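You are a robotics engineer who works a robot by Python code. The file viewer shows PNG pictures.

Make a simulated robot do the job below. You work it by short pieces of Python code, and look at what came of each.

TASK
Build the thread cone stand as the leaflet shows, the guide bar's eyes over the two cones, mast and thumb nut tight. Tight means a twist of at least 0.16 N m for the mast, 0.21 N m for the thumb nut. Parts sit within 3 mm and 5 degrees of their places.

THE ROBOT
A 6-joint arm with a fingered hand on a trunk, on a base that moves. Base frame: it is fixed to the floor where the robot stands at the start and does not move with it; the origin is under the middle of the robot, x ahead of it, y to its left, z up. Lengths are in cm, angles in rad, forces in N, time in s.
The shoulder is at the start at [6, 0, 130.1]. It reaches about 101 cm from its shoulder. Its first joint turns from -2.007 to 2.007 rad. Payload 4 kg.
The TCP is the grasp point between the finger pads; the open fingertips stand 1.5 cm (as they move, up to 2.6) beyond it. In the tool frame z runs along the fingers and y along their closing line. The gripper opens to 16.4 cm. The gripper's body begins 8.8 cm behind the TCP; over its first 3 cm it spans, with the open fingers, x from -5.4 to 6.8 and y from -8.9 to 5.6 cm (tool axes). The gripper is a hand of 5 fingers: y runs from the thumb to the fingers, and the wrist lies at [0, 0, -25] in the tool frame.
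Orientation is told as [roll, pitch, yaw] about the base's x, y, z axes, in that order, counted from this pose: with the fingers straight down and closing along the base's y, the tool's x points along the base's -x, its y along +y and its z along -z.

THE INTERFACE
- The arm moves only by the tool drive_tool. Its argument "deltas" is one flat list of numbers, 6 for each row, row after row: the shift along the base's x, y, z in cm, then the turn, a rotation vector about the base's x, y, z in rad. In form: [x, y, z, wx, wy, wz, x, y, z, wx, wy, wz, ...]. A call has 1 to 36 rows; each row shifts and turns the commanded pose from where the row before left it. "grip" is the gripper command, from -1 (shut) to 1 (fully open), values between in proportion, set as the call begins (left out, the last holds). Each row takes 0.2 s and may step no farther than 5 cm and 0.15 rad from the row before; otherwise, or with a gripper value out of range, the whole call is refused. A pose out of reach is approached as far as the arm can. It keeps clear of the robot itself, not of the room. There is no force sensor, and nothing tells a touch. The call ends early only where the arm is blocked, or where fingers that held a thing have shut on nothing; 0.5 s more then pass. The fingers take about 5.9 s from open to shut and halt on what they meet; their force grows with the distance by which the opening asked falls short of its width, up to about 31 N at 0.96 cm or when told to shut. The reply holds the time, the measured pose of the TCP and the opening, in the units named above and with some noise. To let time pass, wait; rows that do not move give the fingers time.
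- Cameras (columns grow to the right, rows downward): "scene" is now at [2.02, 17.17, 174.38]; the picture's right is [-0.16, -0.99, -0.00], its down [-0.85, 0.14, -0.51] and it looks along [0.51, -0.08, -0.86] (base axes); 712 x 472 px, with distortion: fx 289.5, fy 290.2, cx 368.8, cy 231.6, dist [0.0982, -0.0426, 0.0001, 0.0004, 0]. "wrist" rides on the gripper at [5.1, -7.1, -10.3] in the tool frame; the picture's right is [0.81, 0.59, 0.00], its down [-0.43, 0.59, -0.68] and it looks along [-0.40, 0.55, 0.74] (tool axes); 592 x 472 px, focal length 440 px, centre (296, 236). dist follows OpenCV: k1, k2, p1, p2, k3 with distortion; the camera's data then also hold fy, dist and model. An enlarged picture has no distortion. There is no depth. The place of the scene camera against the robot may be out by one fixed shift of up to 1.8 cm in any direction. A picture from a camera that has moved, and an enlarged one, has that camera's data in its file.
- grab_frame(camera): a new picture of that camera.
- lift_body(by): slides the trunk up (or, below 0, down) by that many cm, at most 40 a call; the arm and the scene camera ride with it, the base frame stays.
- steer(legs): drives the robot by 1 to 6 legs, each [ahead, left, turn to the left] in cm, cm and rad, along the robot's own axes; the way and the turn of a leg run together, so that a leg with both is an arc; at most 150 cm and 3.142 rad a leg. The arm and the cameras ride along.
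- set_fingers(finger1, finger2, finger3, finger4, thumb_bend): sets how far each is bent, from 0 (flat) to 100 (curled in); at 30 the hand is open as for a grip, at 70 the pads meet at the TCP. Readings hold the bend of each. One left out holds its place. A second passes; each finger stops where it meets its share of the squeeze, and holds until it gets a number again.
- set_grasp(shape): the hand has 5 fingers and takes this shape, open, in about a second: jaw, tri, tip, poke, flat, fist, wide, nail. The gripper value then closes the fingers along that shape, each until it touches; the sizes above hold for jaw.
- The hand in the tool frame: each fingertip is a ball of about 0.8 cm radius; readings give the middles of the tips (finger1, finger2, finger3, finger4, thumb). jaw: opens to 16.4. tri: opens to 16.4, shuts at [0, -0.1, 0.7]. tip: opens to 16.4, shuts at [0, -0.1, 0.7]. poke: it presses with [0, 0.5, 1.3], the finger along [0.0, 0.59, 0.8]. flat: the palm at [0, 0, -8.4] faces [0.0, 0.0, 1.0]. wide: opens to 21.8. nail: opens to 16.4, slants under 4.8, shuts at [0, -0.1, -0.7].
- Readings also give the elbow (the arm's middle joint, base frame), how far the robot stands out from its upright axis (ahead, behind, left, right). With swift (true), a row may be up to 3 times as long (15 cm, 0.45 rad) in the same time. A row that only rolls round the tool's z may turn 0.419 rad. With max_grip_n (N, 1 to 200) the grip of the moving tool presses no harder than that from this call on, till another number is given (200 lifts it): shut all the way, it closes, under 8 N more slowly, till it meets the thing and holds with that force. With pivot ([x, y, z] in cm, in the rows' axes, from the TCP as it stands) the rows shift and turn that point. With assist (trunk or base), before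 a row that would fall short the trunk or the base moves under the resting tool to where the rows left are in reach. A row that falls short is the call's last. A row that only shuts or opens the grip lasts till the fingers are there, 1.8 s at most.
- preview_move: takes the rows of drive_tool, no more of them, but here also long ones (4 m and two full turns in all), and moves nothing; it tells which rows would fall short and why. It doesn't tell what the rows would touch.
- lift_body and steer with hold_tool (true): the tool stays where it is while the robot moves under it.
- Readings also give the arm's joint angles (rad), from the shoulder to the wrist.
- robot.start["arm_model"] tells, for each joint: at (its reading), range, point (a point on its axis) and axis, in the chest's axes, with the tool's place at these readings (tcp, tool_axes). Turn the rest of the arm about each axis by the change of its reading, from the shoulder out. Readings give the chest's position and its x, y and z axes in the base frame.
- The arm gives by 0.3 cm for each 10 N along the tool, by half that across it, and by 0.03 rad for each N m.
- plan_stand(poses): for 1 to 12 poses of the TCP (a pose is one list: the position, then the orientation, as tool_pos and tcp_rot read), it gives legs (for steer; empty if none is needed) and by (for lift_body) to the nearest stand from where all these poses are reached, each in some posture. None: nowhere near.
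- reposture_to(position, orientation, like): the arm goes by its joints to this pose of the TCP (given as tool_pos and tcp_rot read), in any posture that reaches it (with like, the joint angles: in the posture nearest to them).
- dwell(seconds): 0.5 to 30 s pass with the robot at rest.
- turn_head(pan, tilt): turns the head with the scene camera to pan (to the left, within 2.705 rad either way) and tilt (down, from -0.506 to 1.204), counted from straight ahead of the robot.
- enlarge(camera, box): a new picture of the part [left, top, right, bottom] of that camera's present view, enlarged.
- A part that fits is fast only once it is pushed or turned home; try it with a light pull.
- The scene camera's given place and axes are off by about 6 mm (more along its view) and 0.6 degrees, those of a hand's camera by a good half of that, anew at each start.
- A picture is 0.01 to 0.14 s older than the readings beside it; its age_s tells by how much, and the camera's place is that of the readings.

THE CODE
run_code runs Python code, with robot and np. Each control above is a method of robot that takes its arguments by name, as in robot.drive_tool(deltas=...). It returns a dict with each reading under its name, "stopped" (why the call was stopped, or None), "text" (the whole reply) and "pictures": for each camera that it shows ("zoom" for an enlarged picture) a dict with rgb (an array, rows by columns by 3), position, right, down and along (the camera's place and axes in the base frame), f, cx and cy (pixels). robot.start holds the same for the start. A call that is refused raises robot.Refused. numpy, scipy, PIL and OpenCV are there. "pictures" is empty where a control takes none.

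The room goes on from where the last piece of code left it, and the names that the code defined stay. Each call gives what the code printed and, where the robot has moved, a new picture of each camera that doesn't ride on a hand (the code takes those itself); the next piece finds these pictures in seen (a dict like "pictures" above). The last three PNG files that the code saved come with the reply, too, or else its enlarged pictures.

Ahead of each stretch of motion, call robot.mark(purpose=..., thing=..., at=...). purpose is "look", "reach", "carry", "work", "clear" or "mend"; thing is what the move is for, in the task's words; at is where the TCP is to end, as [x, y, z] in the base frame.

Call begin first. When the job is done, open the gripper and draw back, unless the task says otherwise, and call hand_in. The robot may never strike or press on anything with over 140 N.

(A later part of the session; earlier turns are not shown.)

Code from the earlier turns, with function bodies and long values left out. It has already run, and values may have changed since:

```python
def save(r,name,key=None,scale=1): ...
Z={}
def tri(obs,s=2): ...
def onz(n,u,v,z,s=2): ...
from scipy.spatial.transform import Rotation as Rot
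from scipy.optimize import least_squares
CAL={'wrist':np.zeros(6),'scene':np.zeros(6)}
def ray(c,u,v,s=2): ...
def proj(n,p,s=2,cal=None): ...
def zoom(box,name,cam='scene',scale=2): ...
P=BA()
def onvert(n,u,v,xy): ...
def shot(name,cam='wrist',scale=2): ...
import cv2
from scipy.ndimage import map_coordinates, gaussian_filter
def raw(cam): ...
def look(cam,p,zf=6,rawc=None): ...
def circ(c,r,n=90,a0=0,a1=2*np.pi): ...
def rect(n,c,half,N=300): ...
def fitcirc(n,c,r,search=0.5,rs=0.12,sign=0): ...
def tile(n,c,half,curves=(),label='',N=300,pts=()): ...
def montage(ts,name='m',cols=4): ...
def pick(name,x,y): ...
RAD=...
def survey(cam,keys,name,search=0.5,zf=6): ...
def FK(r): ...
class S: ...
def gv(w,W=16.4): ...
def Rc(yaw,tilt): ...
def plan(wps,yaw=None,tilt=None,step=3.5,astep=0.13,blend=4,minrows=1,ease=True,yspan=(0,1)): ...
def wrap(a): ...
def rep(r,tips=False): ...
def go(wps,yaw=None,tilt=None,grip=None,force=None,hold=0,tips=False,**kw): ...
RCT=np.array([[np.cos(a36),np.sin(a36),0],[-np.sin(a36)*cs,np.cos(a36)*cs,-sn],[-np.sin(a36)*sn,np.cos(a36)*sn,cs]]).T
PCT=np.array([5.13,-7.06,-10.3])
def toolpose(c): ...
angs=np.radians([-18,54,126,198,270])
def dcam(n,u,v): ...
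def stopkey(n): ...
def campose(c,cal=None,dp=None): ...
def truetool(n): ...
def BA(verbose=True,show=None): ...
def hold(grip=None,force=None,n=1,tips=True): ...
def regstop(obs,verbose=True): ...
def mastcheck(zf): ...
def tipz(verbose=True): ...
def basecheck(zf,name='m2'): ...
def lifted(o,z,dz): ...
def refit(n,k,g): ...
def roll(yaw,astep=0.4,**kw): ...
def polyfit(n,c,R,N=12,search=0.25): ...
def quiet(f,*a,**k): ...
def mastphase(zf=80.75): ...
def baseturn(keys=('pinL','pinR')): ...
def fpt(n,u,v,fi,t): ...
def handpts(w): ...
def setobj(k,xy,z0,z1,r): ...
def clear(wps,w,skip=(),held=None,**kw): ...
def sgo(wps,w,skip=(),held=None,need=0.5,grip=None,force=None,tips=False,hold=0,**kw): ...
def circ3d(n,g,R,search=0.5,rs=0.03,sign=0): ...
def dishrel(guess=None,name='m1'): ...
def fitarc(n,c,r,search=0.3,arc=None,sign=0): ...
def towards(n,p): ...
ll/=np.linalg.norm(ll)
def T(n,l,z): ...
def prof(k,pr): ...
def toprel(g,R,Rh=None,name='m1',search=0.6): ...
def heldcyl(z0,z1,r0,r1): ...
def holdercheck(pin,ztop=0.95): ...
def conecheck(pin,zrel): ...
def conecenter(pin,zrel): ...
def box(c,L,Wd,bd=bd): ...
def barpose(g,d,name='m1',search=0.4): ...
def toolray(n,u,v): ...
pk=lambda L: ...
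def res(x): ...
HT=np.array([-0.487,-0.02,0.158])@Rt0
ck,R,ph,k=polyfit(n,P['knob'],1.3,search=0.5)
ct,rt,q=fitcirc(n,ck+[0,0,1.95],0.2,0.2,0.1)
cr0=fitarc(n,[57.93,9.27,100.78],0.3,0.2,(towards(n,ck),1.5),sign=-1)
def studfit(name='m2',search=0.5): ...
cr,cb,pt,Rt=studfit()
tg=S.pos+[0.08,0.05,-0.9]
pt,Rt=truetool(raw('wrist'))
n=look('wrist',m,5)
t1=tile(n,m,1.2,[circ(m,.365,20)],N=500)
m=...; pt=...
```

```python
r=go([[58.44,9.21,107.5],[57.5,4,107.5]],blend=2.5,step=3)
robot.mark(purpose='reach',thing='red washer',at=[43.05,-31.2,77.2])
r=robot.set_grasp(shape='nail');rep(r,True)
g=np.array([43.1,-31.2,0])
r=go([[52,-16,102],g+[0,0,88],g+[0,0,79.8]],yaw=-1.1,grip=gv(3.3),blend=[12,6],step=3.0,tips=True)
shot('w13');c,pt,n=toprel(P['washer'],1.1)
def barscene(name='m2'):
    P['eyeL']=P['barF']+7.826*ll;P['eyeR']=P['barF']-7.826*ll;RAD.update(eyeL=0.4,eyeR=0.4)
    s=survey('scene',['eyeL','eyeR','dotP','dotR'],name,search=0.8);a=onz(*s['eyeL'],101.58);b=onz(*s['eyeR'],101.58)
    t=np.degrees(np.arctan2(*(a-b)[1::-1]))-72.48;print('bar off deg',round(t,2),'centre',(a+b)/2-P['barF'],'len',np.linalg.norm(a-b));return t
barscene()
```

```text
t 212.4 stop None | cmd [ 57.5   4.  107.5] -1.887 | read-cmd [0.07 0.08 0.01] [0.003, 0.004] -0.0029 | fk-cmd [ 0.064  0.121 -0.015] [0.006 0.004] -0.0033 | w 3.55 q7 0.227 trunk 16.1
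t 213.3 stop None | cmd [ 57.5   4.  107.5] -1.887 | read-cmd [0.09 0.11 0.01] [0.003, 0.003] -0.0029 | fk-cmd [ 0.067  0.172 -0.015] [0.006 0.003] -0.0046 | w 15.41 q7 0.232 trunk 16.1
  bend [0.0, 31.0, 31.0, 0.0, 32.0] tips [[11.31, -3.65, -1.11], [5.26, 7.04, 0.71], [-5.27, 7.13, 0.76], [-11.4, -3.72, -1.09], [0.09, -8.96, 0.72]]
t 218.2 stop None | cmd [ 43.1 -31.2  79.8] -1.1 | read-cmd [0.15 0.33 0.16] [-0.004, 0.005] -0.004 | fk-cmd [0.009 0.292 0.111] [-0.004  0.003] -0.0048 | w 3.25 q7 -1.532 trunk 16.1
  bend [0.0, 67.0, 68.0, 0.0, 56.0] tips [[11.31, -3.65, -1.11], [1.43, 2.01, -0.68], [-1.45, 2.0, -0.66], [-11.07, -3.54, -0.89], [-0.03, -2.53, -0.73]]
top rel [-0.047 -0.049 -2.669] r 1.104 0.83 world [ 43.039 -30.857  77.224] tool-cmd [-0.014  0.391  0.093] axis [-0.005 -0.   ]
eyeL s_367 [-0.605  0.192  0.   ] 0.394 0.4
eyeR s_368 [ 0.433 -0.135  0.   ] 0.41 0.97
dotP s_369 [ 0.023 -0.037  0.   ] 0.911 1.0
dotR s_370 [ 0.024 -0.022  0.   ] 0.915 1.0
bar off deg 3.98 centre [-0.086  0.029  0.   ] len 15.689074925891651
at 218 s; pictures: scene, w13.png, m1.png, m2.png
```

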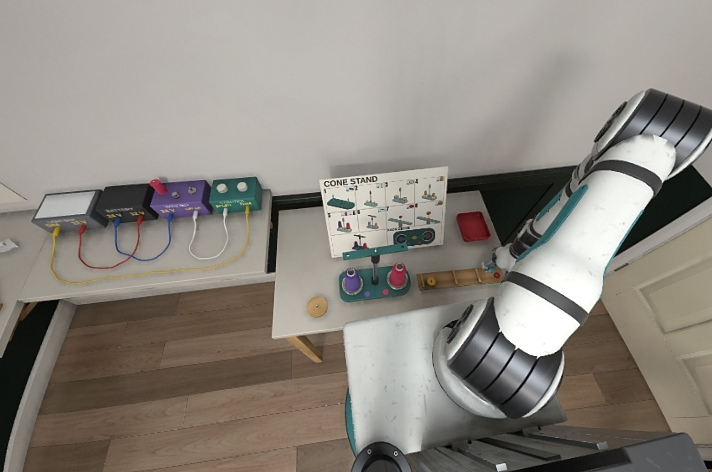

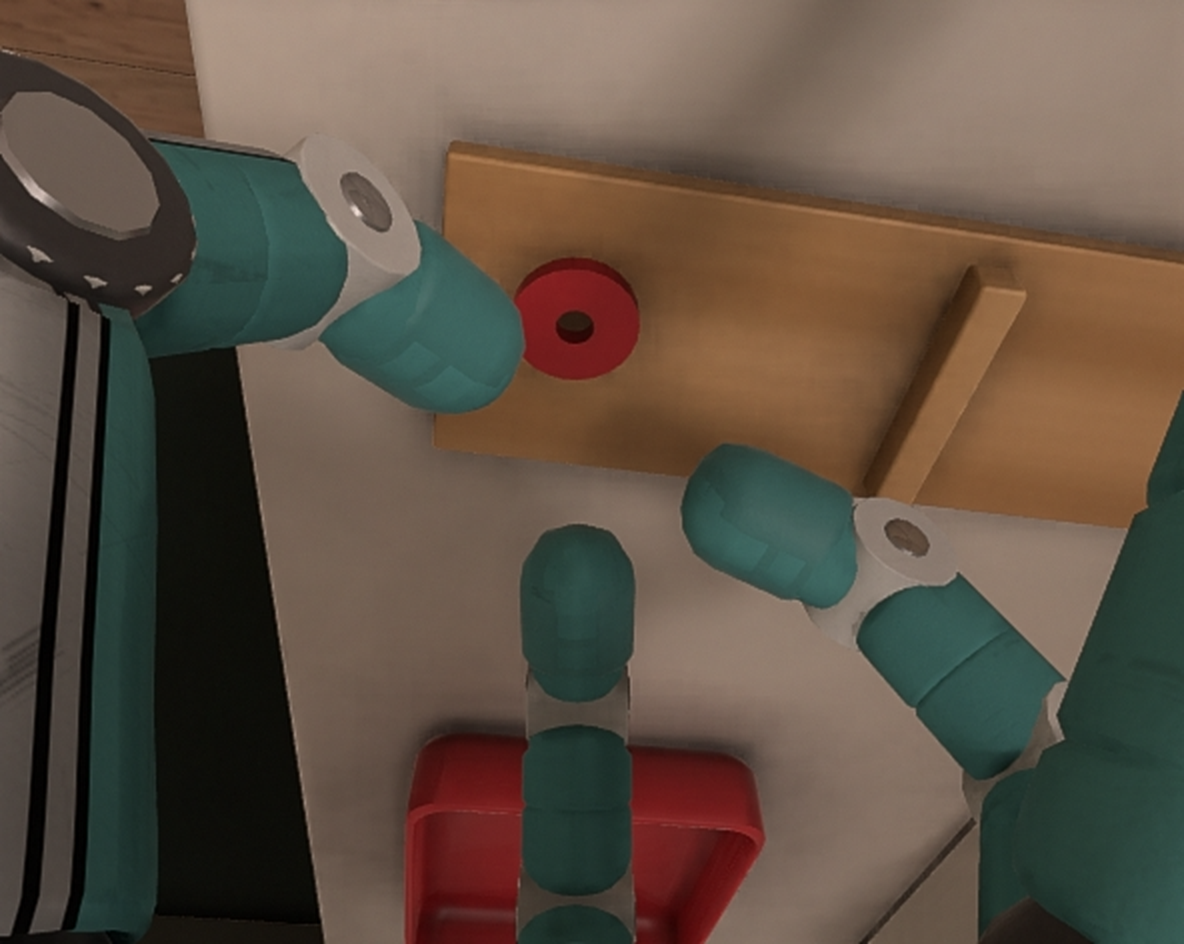

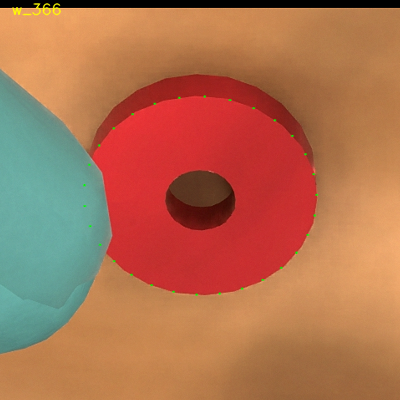

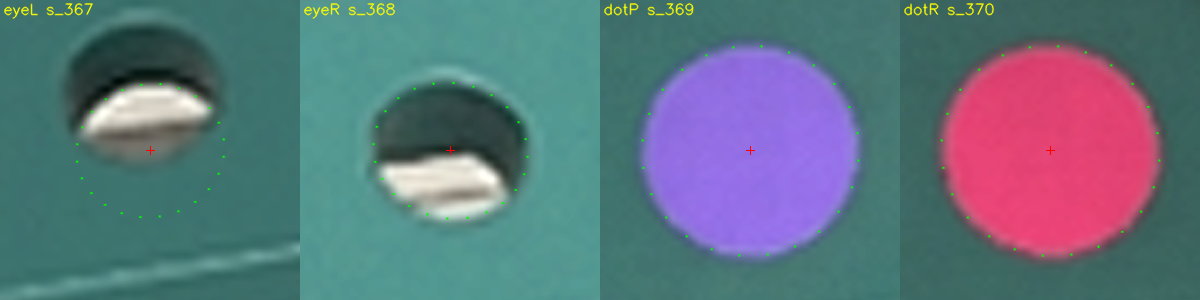

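```python
tg=S.pos+[-0.05,-0.05,-2.9]
r=go([tg+[0,0,1.0],tg],step=0.9,blend=0.5,tips=True);shot('w13')
def washrel(g,name='m1',search=0.4):
    rc=raw('wrist');pt,Rt=truetool(rc);n=look('wrist',g,3.5,rc);c,rr,q=fitcirc(n,g,1.104,search,0.05);o,_=campose(rc);c3=o+(c-o)*1.104/rr
    h,rh,qh=fitcirc(n,c3,0.34,0.15,0.1)
    print('washer rel',c3-pt,'r',round(rr,3),round(q,2),'hole rel',h-pt,round(rh,3),round(qh,2),'tool-cmd',pt-S.pos);montage([tile(n,c3,1.9,[circ(c3,1.104,36),circ(h,rh,18)],N=600)],name);return h,pt,Rt
h,pt,Rt=washrel(c)
```

```text
t 219.7 stop None | cmd [ 43.05 -31.25  76.9 ] -1.1 | read-cmd [0.28 0.14 0.08] [-0.002, 0.005] -0.004 | fk-cmd [ 0.077  0.106 -0.01 ] [-0.004  0.004] -0.0047 | w 3.25 q7 -1.531 trunk 16.1
  bend [0.0, 67.0, 68.0, 0.0, 56.0] tips [[11.31, -3.65, -1.11], [1.43, 2.01, -0.68], [-1.45, 2.0, -0.66], [-11.07, -3.54, -0.89], [-0.03, -2.53, -0.73]]
washer rel [-0.088  0.133  0.411] r 1.102 0.99 hole rel [-0.085  0.133  0.411] 0.332 0.99 tool-cmd [ 0.14   0.192 -0.105]
at 220 s; pictures: scene, w13.png, m1.png
```

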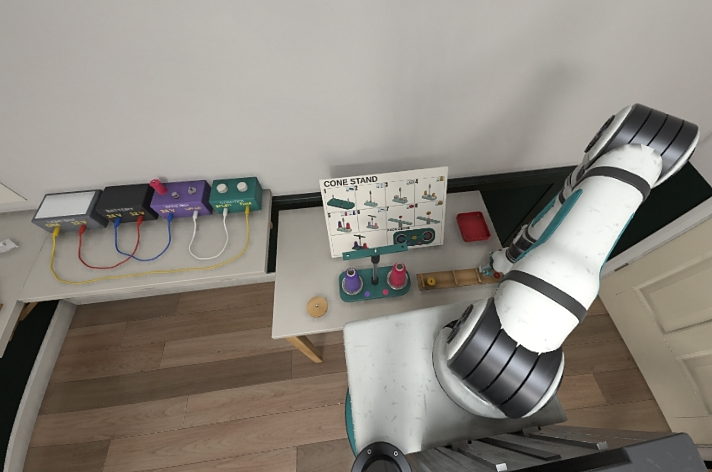

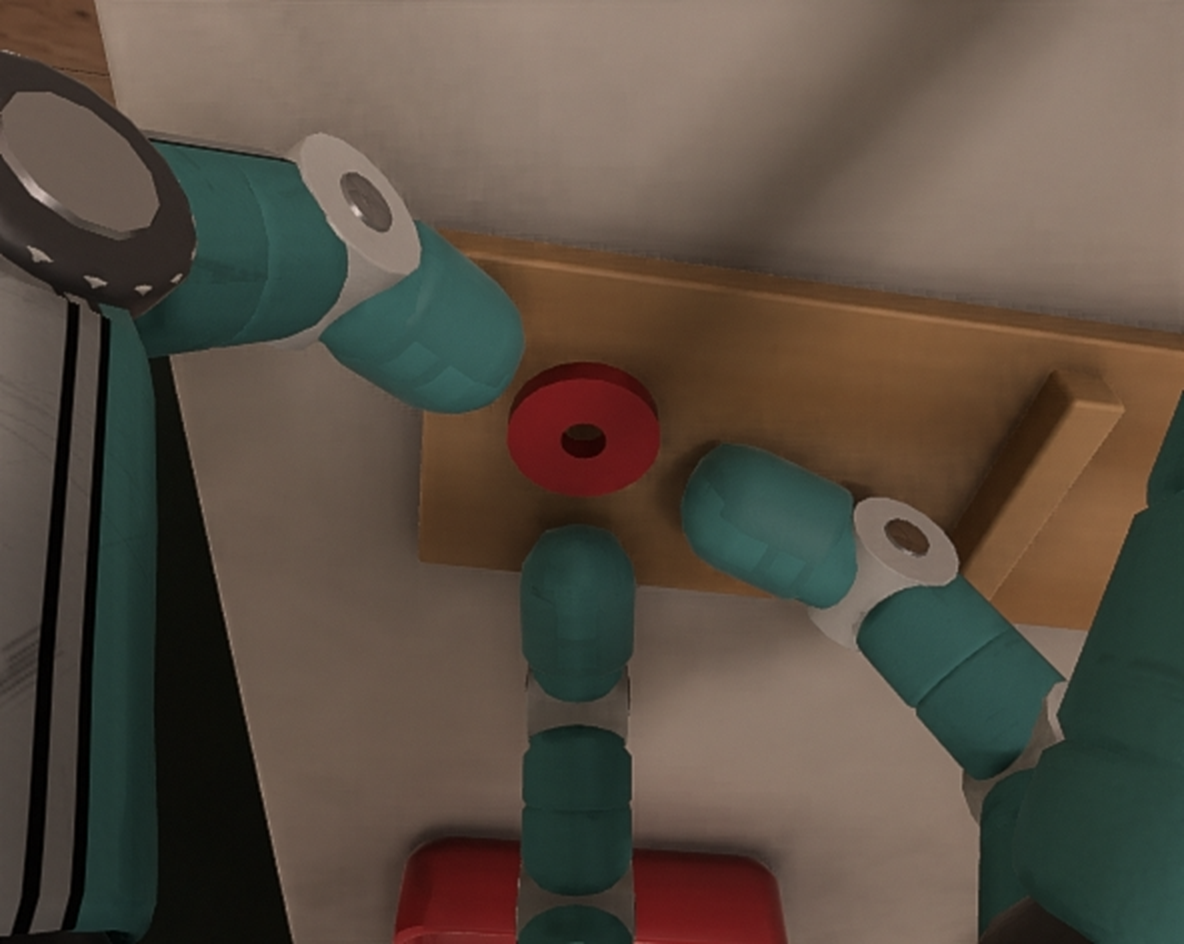

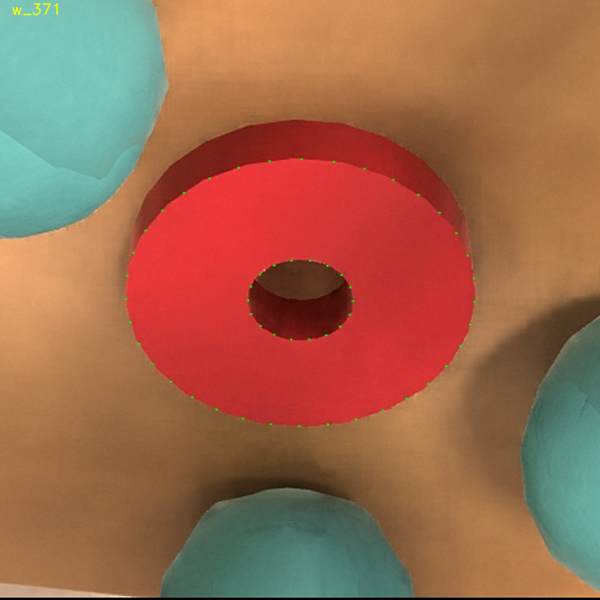

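```python
r=go([S.pos+[-0.05,0.08,-0.3]],step=0.3,tips=True);shot('w14');h,pt,Rt=washrel(h)
```

```text
t 220.3 stop None | cmd [ 43.   -31.17  76.6 ] -1.1 | read-cmd [0.02 0.01 0.15] [-0.002, 0.003] -0.004 | fk-cmd [ 0.034  0.151 -0.007] [-0.004  0.002] -0.0047 | w 3.25 q7 -1.532 trunk 16.1
  bend [0.0, 67.0, 68.0, 0.0, 56.0] tips [[11.31, -3.65, -1.11], [1.43, 2.01, -0.68], [-1.45, 2.0, -0.66], [-11.07, -3.54, -0.89], [-0.03, -2.53, -0.73]]
washer rel [0.06  0.085 0.678] r 1.119 1.0 hole rel [0.062 0.085 0.678] 0.332 0.97 tool-cmd [0.072 0.159 0.057]
at 220 s; pictures: scene, w14.png, m1.png
```

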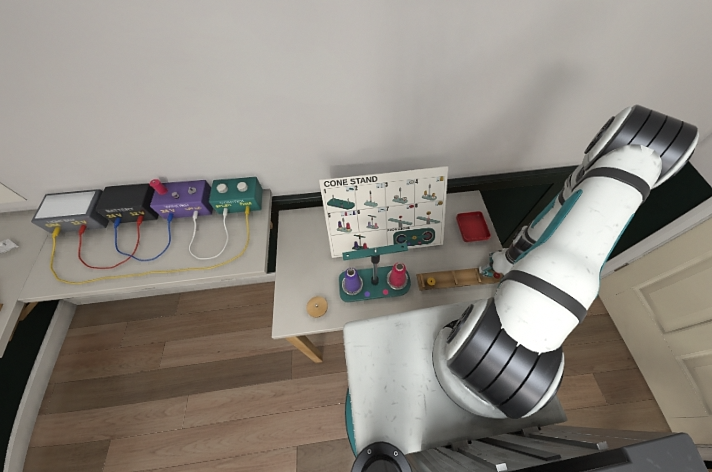

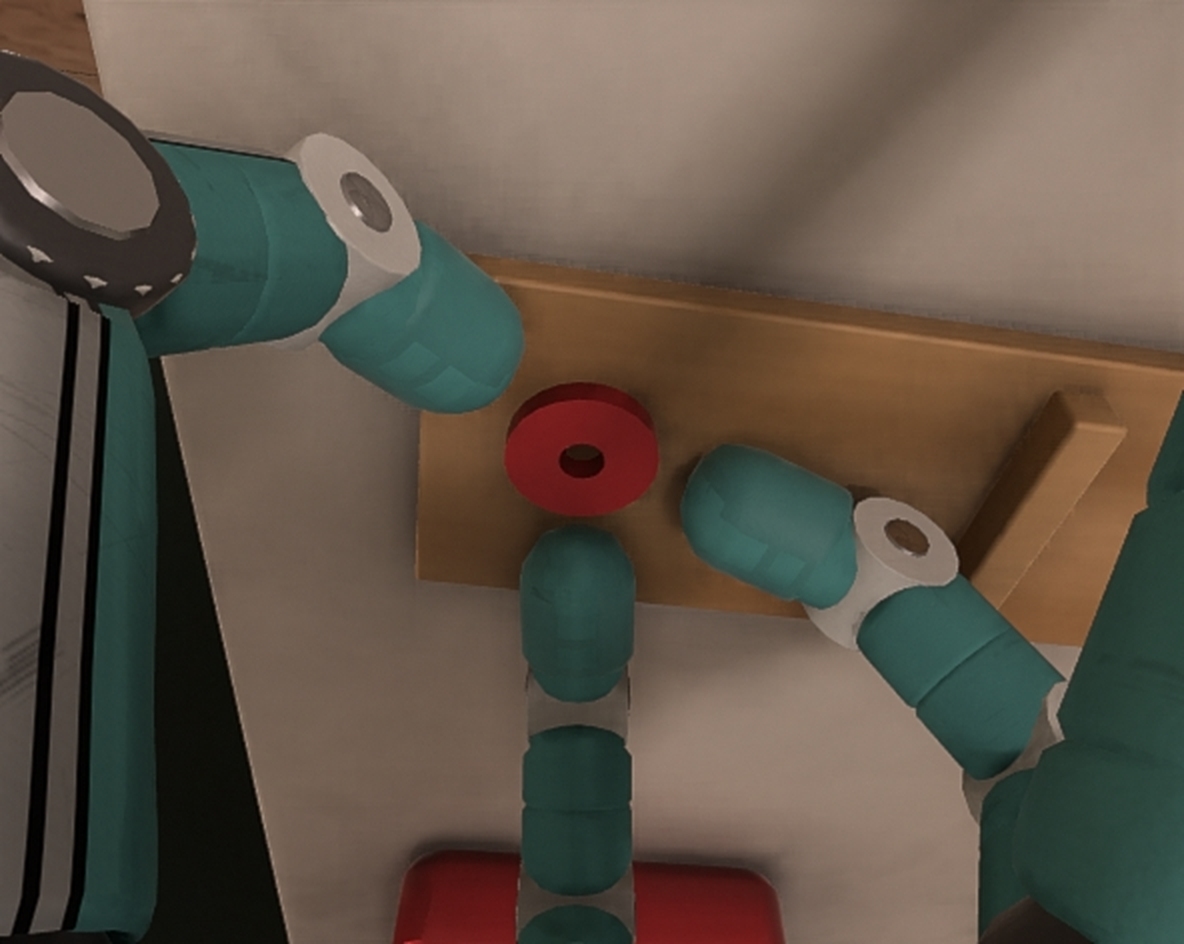

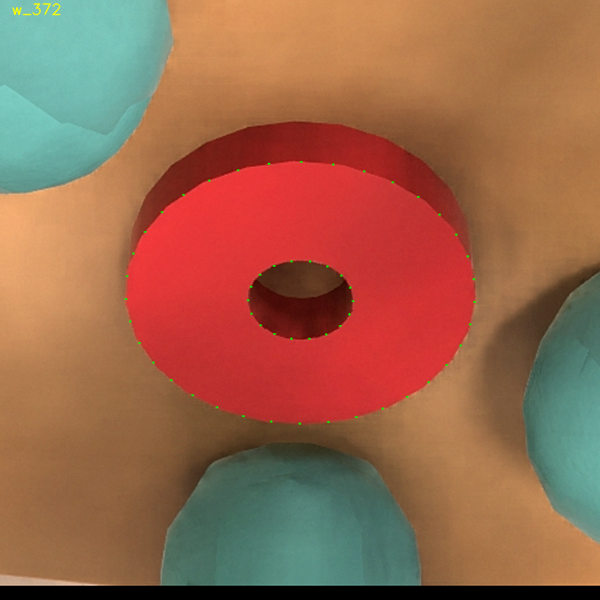

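```python
for nm,u,v,fi,rp in(('thumb',455,343,4,69),('f2',738,503,1,56)):
    o,d=toolray('w14',u,v);er=np.array([np.cos(angs[fi]),np.sin(angs[fi]),0]);et=np.array([-er[1],er[0],0]);t=-(o@et)/(d@et);p=o+t*d;print(nm,p@er,p[2],'radius',rp/880*t)
print('DIP thumb',fpt('w14',366,201,4,1.0),'DIP f2',fpt('w14',906,538,1,1.0))
print(CAL['wrist'],PCT+RCT@CAL['wrist'][:3])
n=look('wrist',pt+Rt@[1.2,1.9,-0.7],3);n2=look('wrist',pt+Rt@[0,-2.2,-0.7],2.6)
ns=look('scene',pt+[0,0,1],6)
montage([tile(n,pt+Rt@[1.2,1.9,-0.7],2.2,N=500),tile(n2,pt+Rt@[0,-2.2,-0.7],2.2,N=500),tile(ns,pt+[0,0,1],6,N=500)],'m1')
```

```text
thumb 2.5343376288747397 -0.7789563489206675 radius 0.8878482957704749
f2 2.5131571697683768 -0.771996920031695 radius 0.8382696647686668
DIP thumb (np.float64(4.77), np.float64(-1.84)) DIP f2 (np.float64(4.41), np.float64(-1.82))
[ 0.233  0.119  0.458  0.     0.001 -0.   ] [  5.085  -6.602 -10.043]
at 220 s; pictures: m1.png
```

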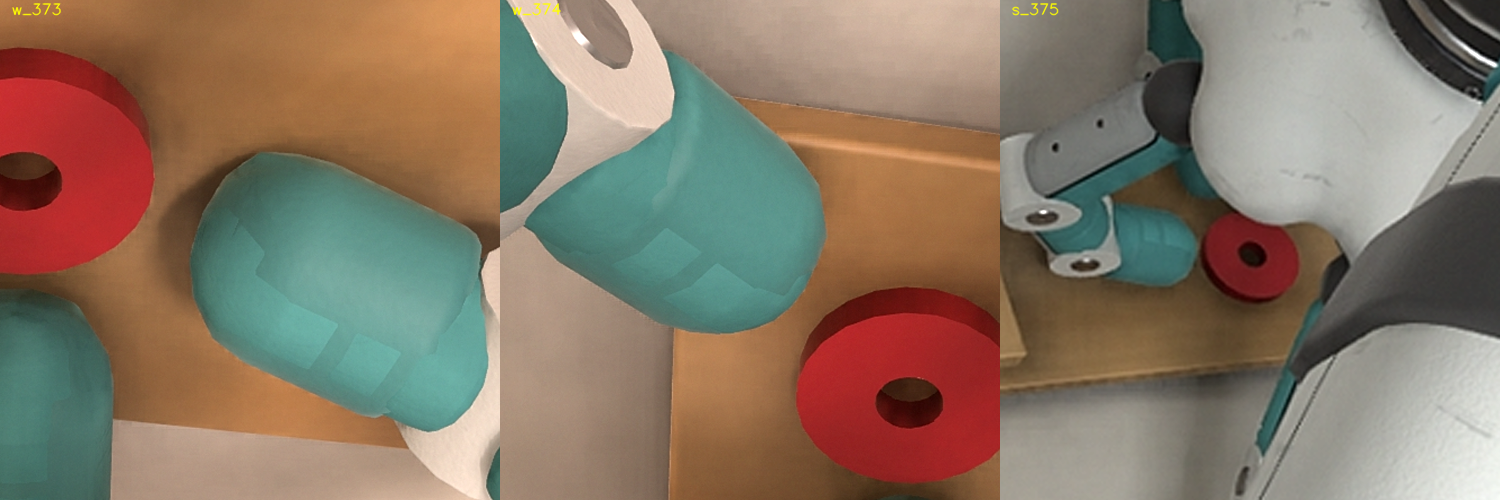

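```python
r=go([S.pos+[0.02,0.03,-0.25]],step=0.3,tips=True);shot('w15');h,pt,Rt=washrel(h)
a=cv2.cvtColor(Z['w14']['rgb'],cv2.COLOR_RGB2GRAY).astype('float32');b=cv2.cvtColor(Z['w15']['rgb'],cv2.COLOR_RGB2GRAY).astype('float32')
for nm,(u,v) in dict(thumb=(183,100),f2=(453,269),f3=(289,355)).items():
    print(nm,cv2.phaseCorrelate(a[v-24:v+24,u-24:u+24].copy(),b[v-24:v+24,u-24:u+24].copy(),cv2.createHanningWindow((48,48),cv2.CV_32F)))
```

```text
t 220.8 stop None | cmd [ 43.02 -31.14  76.35] -1.1 | read-cmd [-0.03  0.01  0.35] [-0.004, -0.001] -0.004 | fk-cmd [-0.071  0.131  0.184] [-0.003  0.   ] -0.0056 | w 3.34 q7 -1.536 trunk 16.1
  bend [0.0, 68.0, 68.0, 0.0, 56.0] tips [[11.31, -3.65, -1.11], [1.45, 2.02, -0.77], [-1.37, 2.01, -0.81], [-11.07, -3.54, -0.89], [-0.02, -2.46, -0.8]]
washer rel [0.082 0.067 0.74 ] r 1.107 1.0 hole rel [0.083 0.068 0.74 ] 0.332 0.97 tool-cmd [-0.043  0.188  0.267]
thumb ((0.3751856802674993, 0.3803456912186718), 0.8715116865932941)
f2 ((0.1164571622157915, 0.33156621158296673), 0.9972945439318815)
f3 ((-0.20807307990608592, 0.9019753624017284), 0.9740460617467761)
at 221 s; pictures: scene, w15.png, m1.png
```

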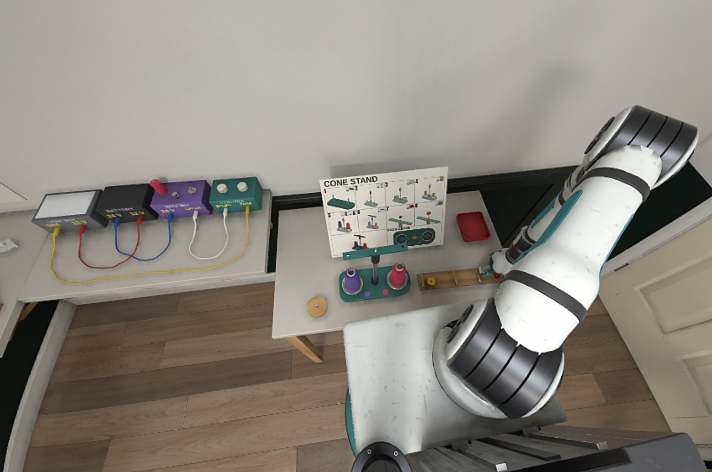

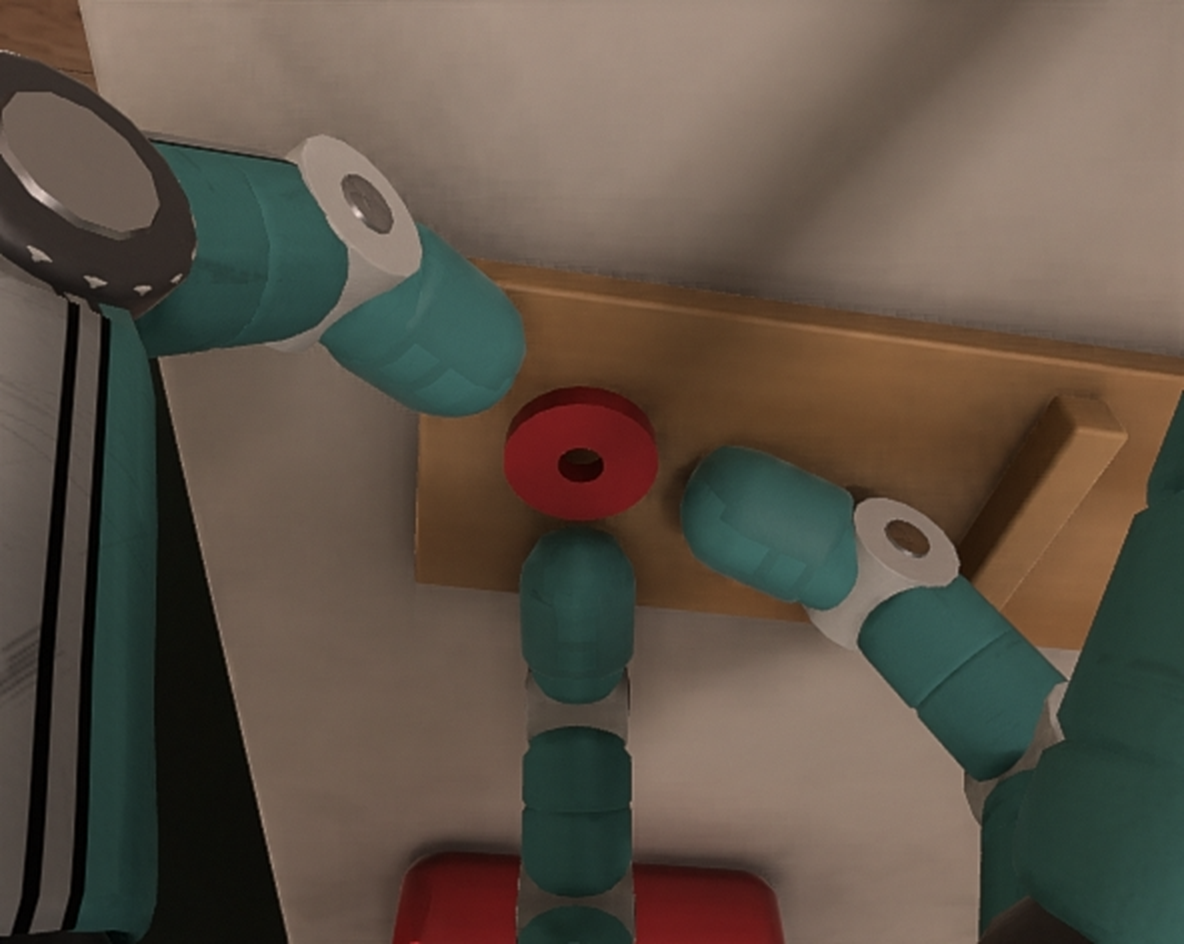

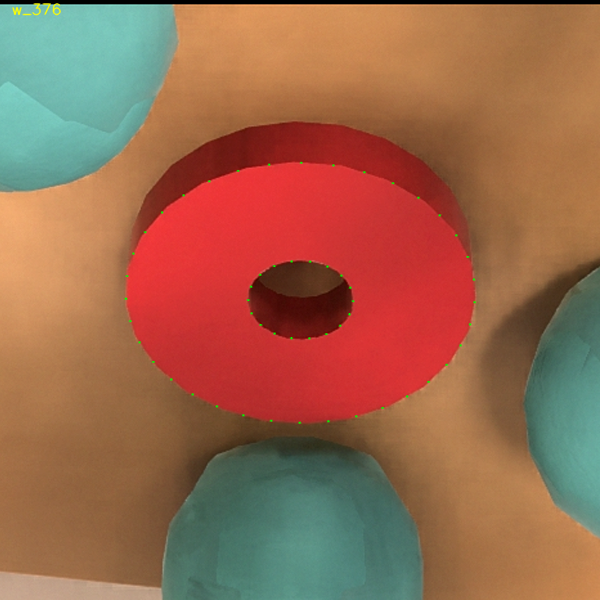

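```python
hold(-1,force=5,n=2);shot('w13');h,pt,Rt=washrel(h)
robot.mark(purpose='carry',thing='red washer',at=[58.05,9.1,101.4])
r=go([S.pos+[0,0,2.4]],step=0.8,ease=False,tips=True);shot('w14');h,pt,Rt=washrel(h+[0,0,2.2])
```

```text
t 222.5 stop None | cmd [ 43.02 -31.14  76.35] -1.1 | read-cmd [-0.03  0.06  0.14] [-0.004, 0.0] -0.004 | fk-cmd [-0.013  0.191  0.174] [-0.003  0.001] -0.0056 | w 1.77 q7 -1.534 trunk 16.1
  bend [16.0, 72.0, 72.0, 16.0, 60.0] tips [[10.22, -3.3, -0.2], [1.0, 1.28, -0.8], [-0.92, 1.24, -0.8], [-10.09, -3.36, -0.16], [-0.07, -1.46, -0.84]]
washer rel [-0.093  0.07   0.779] r 1.103 0.46 hole rel [-0.093  0.069  0.779] 0.332 0.99 tool-cmd [-0.029  0.247  0.221]
t 223.6 stop None | cmd [ 43.02 -31.14  78.75] -1.1 | read-cmd [-0.16  0.28  0.08] [0.0, -0.001] -0.005 | fk-cmd [-0.179  0.196 -0.005] [ 0.001 -0.   ] -0.0064 | w 1.64 q7 -1.576 trunk 16.1
  bend [24.0, 72.0, 72.0, 23.0, 61.0] tips [[9.31, -3.01, 0.29], [1.0, 1.28, -0.8], [-0.92, 1.24, -0.8], [-9.37, -3.08, 0.28], [-0.07, -1.46, -0.84]]
washer rel [-0.328  0.09   0.815] r 1.093 0.24 hole rel [-0.292  0.117  0.815] 0.322 0.6 tool-cmd [-0.064  0.213 -0.108]
at 224 s; pictures: scene, w13.png, w14.png, m1.png
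```

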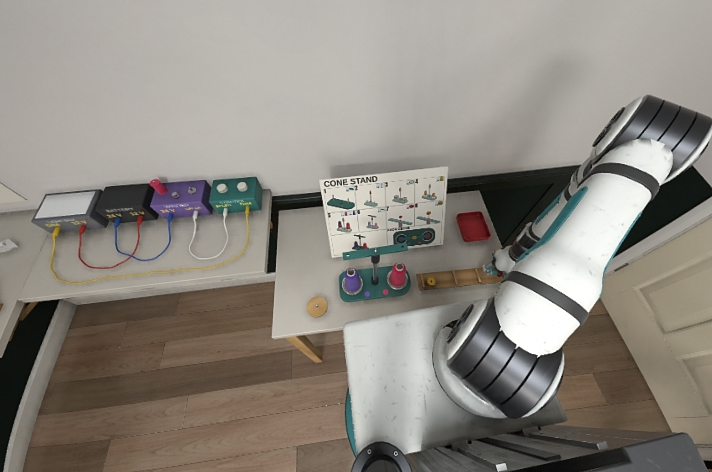

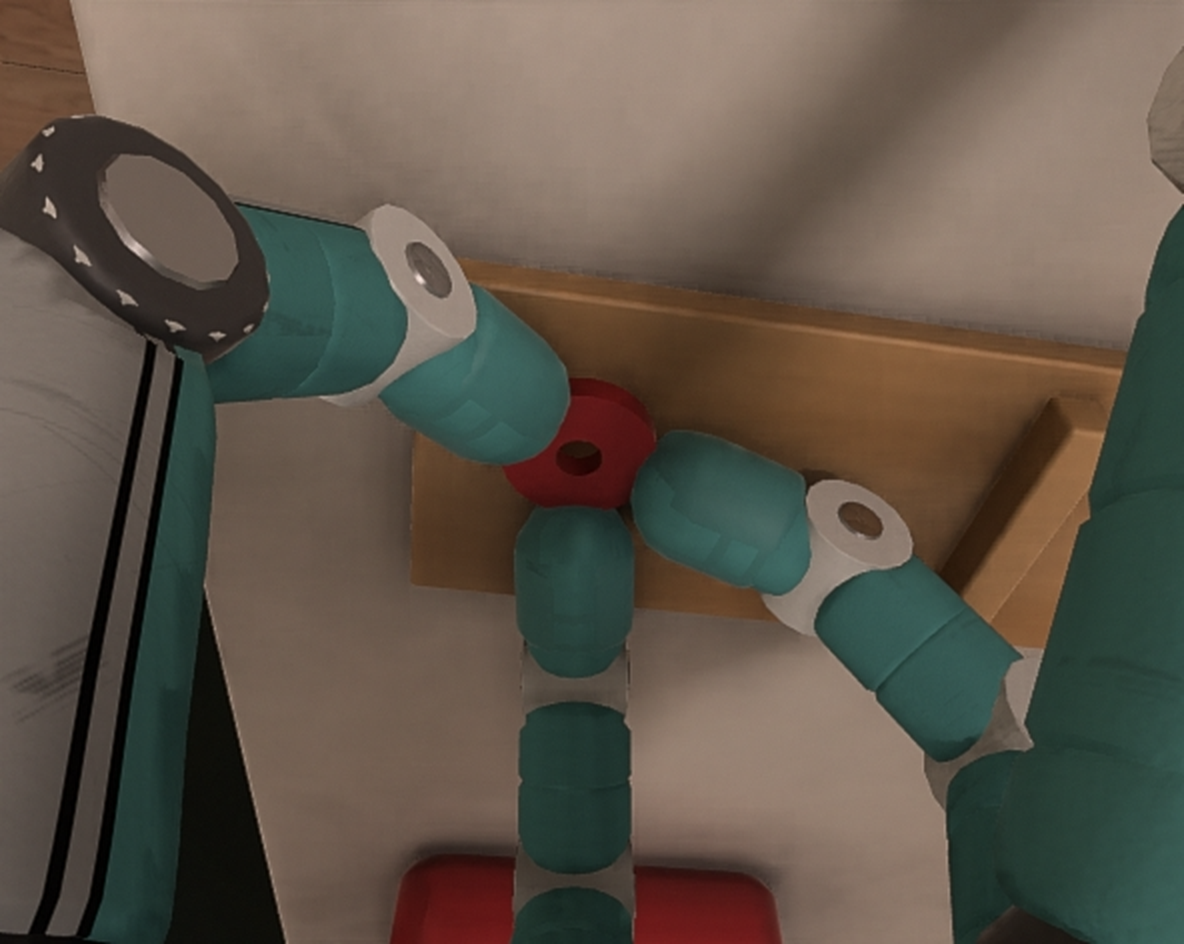

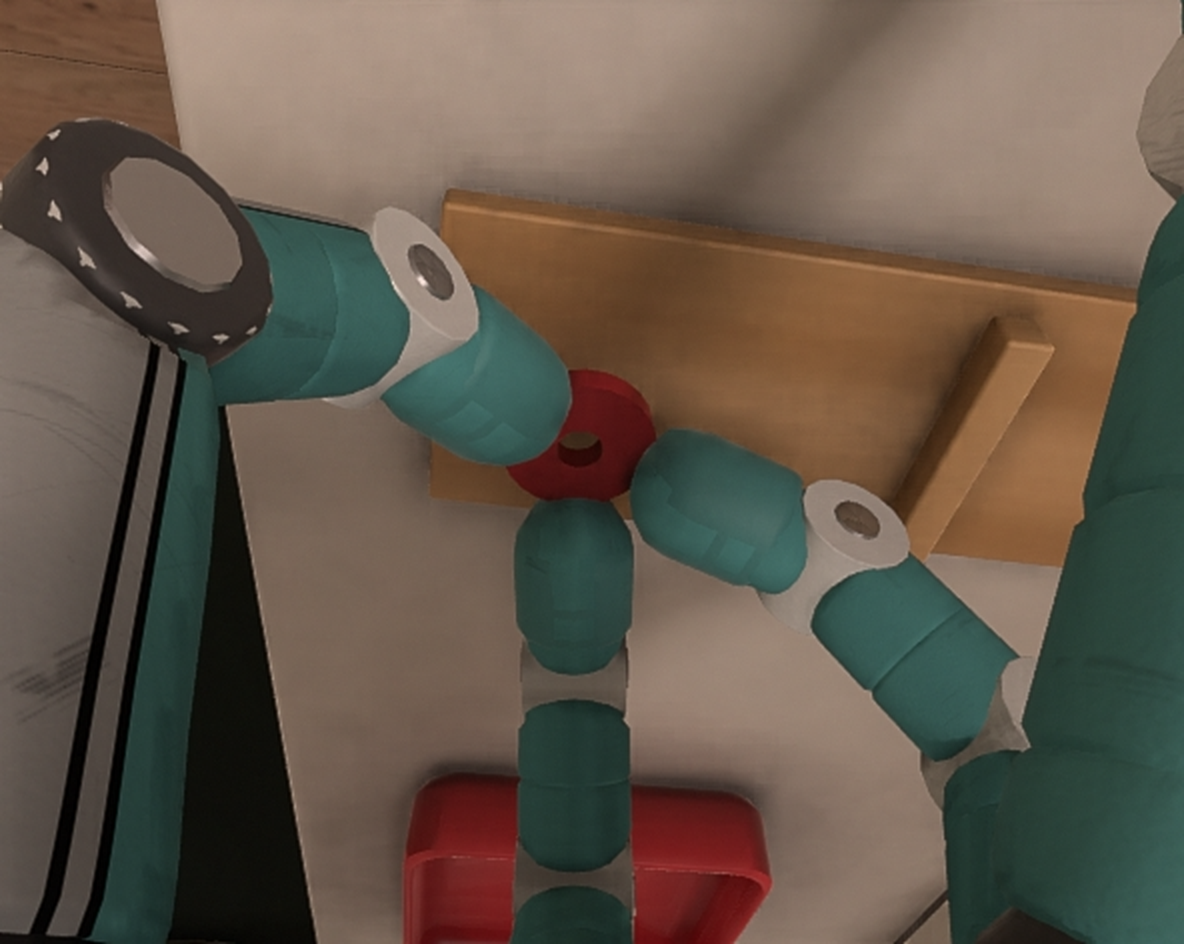

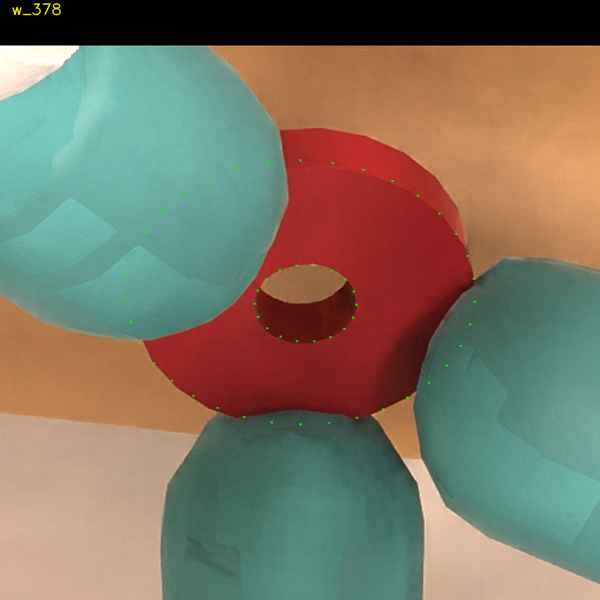

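```python
tg=np.array([58.05,9.1,104.5])
r=go([[43.3,-30.5,92],[52,-12,107],tg+[0,0,2.2],tg],yaw=-0.305,blend=[8,9,2],step=2.8,yspan=(0.1,0.85),tips=True)
shot('w13');pt,Rt=truetool('w13');h,pt,Rt=washrel(pt+[0,0,0.6]);cr,cb,pt,Rt=studfit()
```

```text
t 229.6 stop None | cmd [ 58.05   9.1  104.5 ] -0.305 | read-cmd [ 0.01  0.12 -0.01] [0.002, 0.0] -0.011 | fk-cmd [ 0.019  0.17  -0.023] [ 0.001 -0.001] -0.0109 | w 1.65 q7 -1.194 trunk 16.1
  bend [24.0, 72.0, 72.0, 23.0, 61.0] tips [[9.29, -3.05, 0.27], [0.99, 1.39, -0.79], [-0.96, 1.42, -0.75], [-9.29, -3.08, 0.35], [-0.07, -1.46, -0.84]]
washer rel [ 0.164  0.271 -0.318] r 1.006 0.33 hole rel [ 0.258  0.25  -0.318] 0.355 0.35 tool-cmd [ 0.021  0.067 -0.108]
root [ 57.789   9.274 100.78 ] knob bottom [57.941  9.098 95.83 ] tool [ 58.071   9.167 104.392] tool-cmd [ 0.021  0.067 -0.108]
at 230 s; pictures: scene, w13.png, m1.png, m2.png
```

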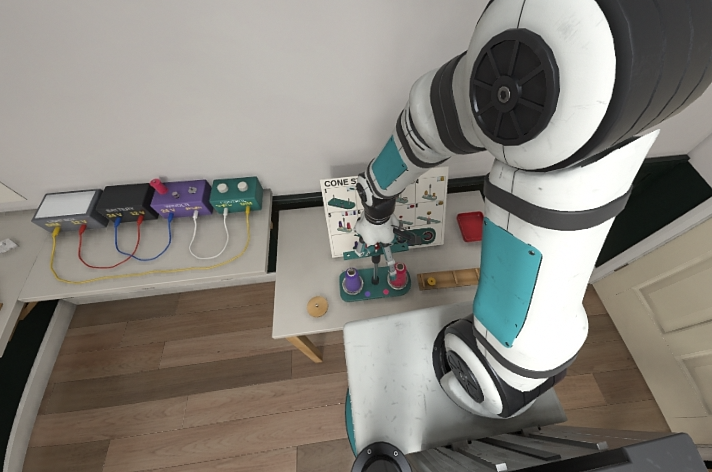

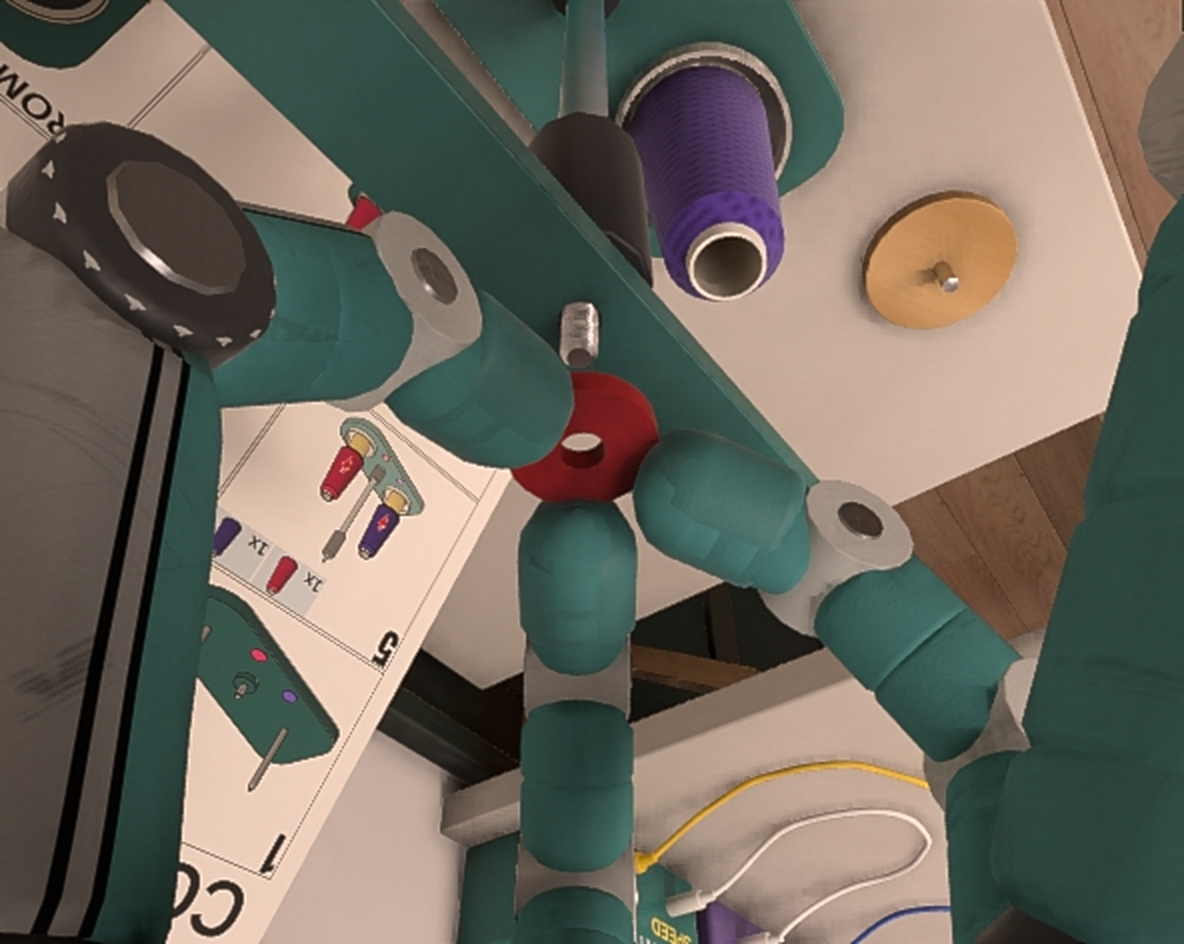

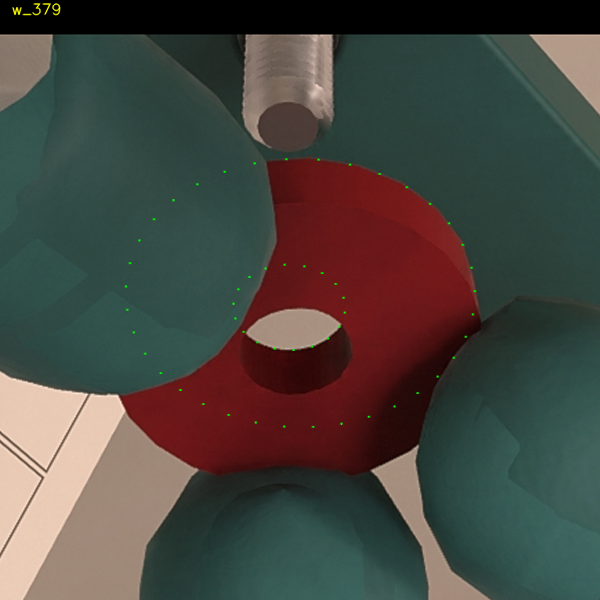

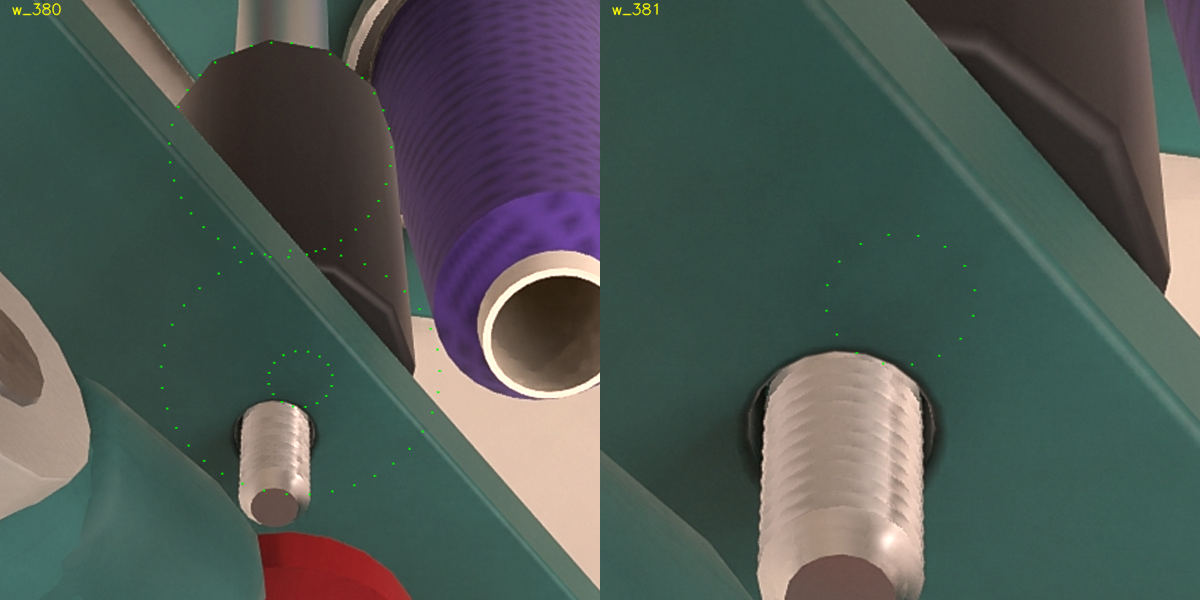

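```python
wp=lambda L,nm='m1':[ray(Z[n],u,v) for n,u,v in [pick(nm,*q) for q in L]]
def discfit(sets,g,fix=None):
    """sets: (rays, z offset, radius); fits centre and tilt"""
    def res(x):
        R=Rot.from_rotvec([x[3],x[4],0]).as_matrix();r=[]
        for L,z,rr in sets:
            for o,d in L:
                o=(o-x[:3])@R;d=d@R;q=o+d*(z-o[2])/d[2];r.append(np.hypot(*q[:2])-rr)
        return np.array(r)
    s=least_squares(res,[*g,0,0],loss='soft_l1',f_scale=0.006);sd=np.sqrt(np.diag(np.linalg.inv(s.jac.T@s.jac)))*max(s.fun.std(),0.004)
    return s.x,sd,np.abs(s.fun).max()
def snap(n,x,specs,w=0.035,thr=0.05):
    R=Rot.from_rotvec([x[3],x[4],0]).as_matrix();im=gaussian_filter(np.sqrt(Z[n]['rgb'].astype(float)+10),(1,1,0));out=[];pp=[]
    a0=towards(n,x[:3])
    for z,rr,arcs in specs:
        L=[]
        for lo,hi in arcs:
            for a in a0+np.radians(np.arange(lo,hi,4 if rr>.6 else 10)):
                d=np.linspace(-w,w,29);Q=x[:3]+np.stack([(rr+d)*np.cos(a),(rr+d)*np.sin(a),0*d+z],1)@R.T;uv=proj(n,Q,1)
                v=np.stack([map_coordinates(im[...,k],[uv[:,1],uv[:,0]],order=3) for k in range(3)],1);g=np.linalg.norm(np.gradient(v,axis=0),axis=1);k=g.argmax()
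                if 1<k<27 and g[k]>thr: L.append(ray(Z[n],*uv[k],1));pp.append(Q[k])
        out.append((L,z,rr))
    return out,np.array(pp)
# reference: washer lying on the board
xr=np.r_[truetool('w_376')[0]+[0.082,0.067,0.74],0,0]
for th in (0.38,0.4,0.42,0.45):
    st,_=snap('w_376',xr,[(0,1.104,[(0,360)]),(0,0.332,[(0,360)]),(-th,1.104,[(-70,70)]),(-th,0.332,[(135,225)])],0.05);x,sd,e=discfit(st,xr[:3]);print(th,x[:3]-xr[:3],np.degrees(x[3:]),e)
x,sd,e=discfit([(wp([(118,395),(140,430),(172,456),(213,473),(360,475),(400,457),(290,202),(345,203),(400,222),(450,260)]),0,1.104),(wp([(268,161),(312,158),(358,166),(402,183),(440,211),(466,246)]),-0.4,1.104),(wp([(243,333),(268,314),(297,308),(330,315),(352,350),(336,381),(295,394),(258,381),(240,355)]),0,.332),(wp([(265,346),(295,350),(325,341)]),-.4,.332)],pt+[0,0,.6])
print(x[:3]-pt,np.degrees(x[3:]),sd,e);xw=x
nt=look('wrist',P['mtip'],6);ct,rt,q=fitcirc(nt,P['mtip'],0.2,0.3,0.08);print('tip',ct,rt,q)
R=Rot.from_rotvec([x[3],x[4],0]).as_matrix();print('hole bottom - tip',x[:3]+R@[0,0,-.4]-ct)
cv=[x[:3]+circ([0,0,z],rr,k)@R.T for z in(0,-.4) for rr,k in((1.104,50),(.332,20))]
montage([tile('w_379',x[:3],1.7,cv+[circ(ct,.2,16)],N=800)],'m2')
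```

```text
0.38 [-0.024  0.005  0.024] [0.089 0.091] 0.01723020533267111
0.4 [ 0.008 -0.001 -0.009] [ 0.01  -0.166] 0.008937546185534995
0.42 [ 0.046 -0.008 -0.05 ] [-0.05  -0.504] 0.014723750501651867
0.45 [ 0.084 -0.015 -0.091] [-0.121 -0.833] 0.031030615850600685
[-0.149  0.026  0.628] [-2.504 -2.382] [0.022 0.016 0.032 0.008 0.008] 0.0157692336716031
tip [ 57.952   9.123 102.78 ] 0.2016438715549533 0.875
hole bottom - tip [-0.012  0.052  1.841]
at 230 s; pictures: m2.png
```

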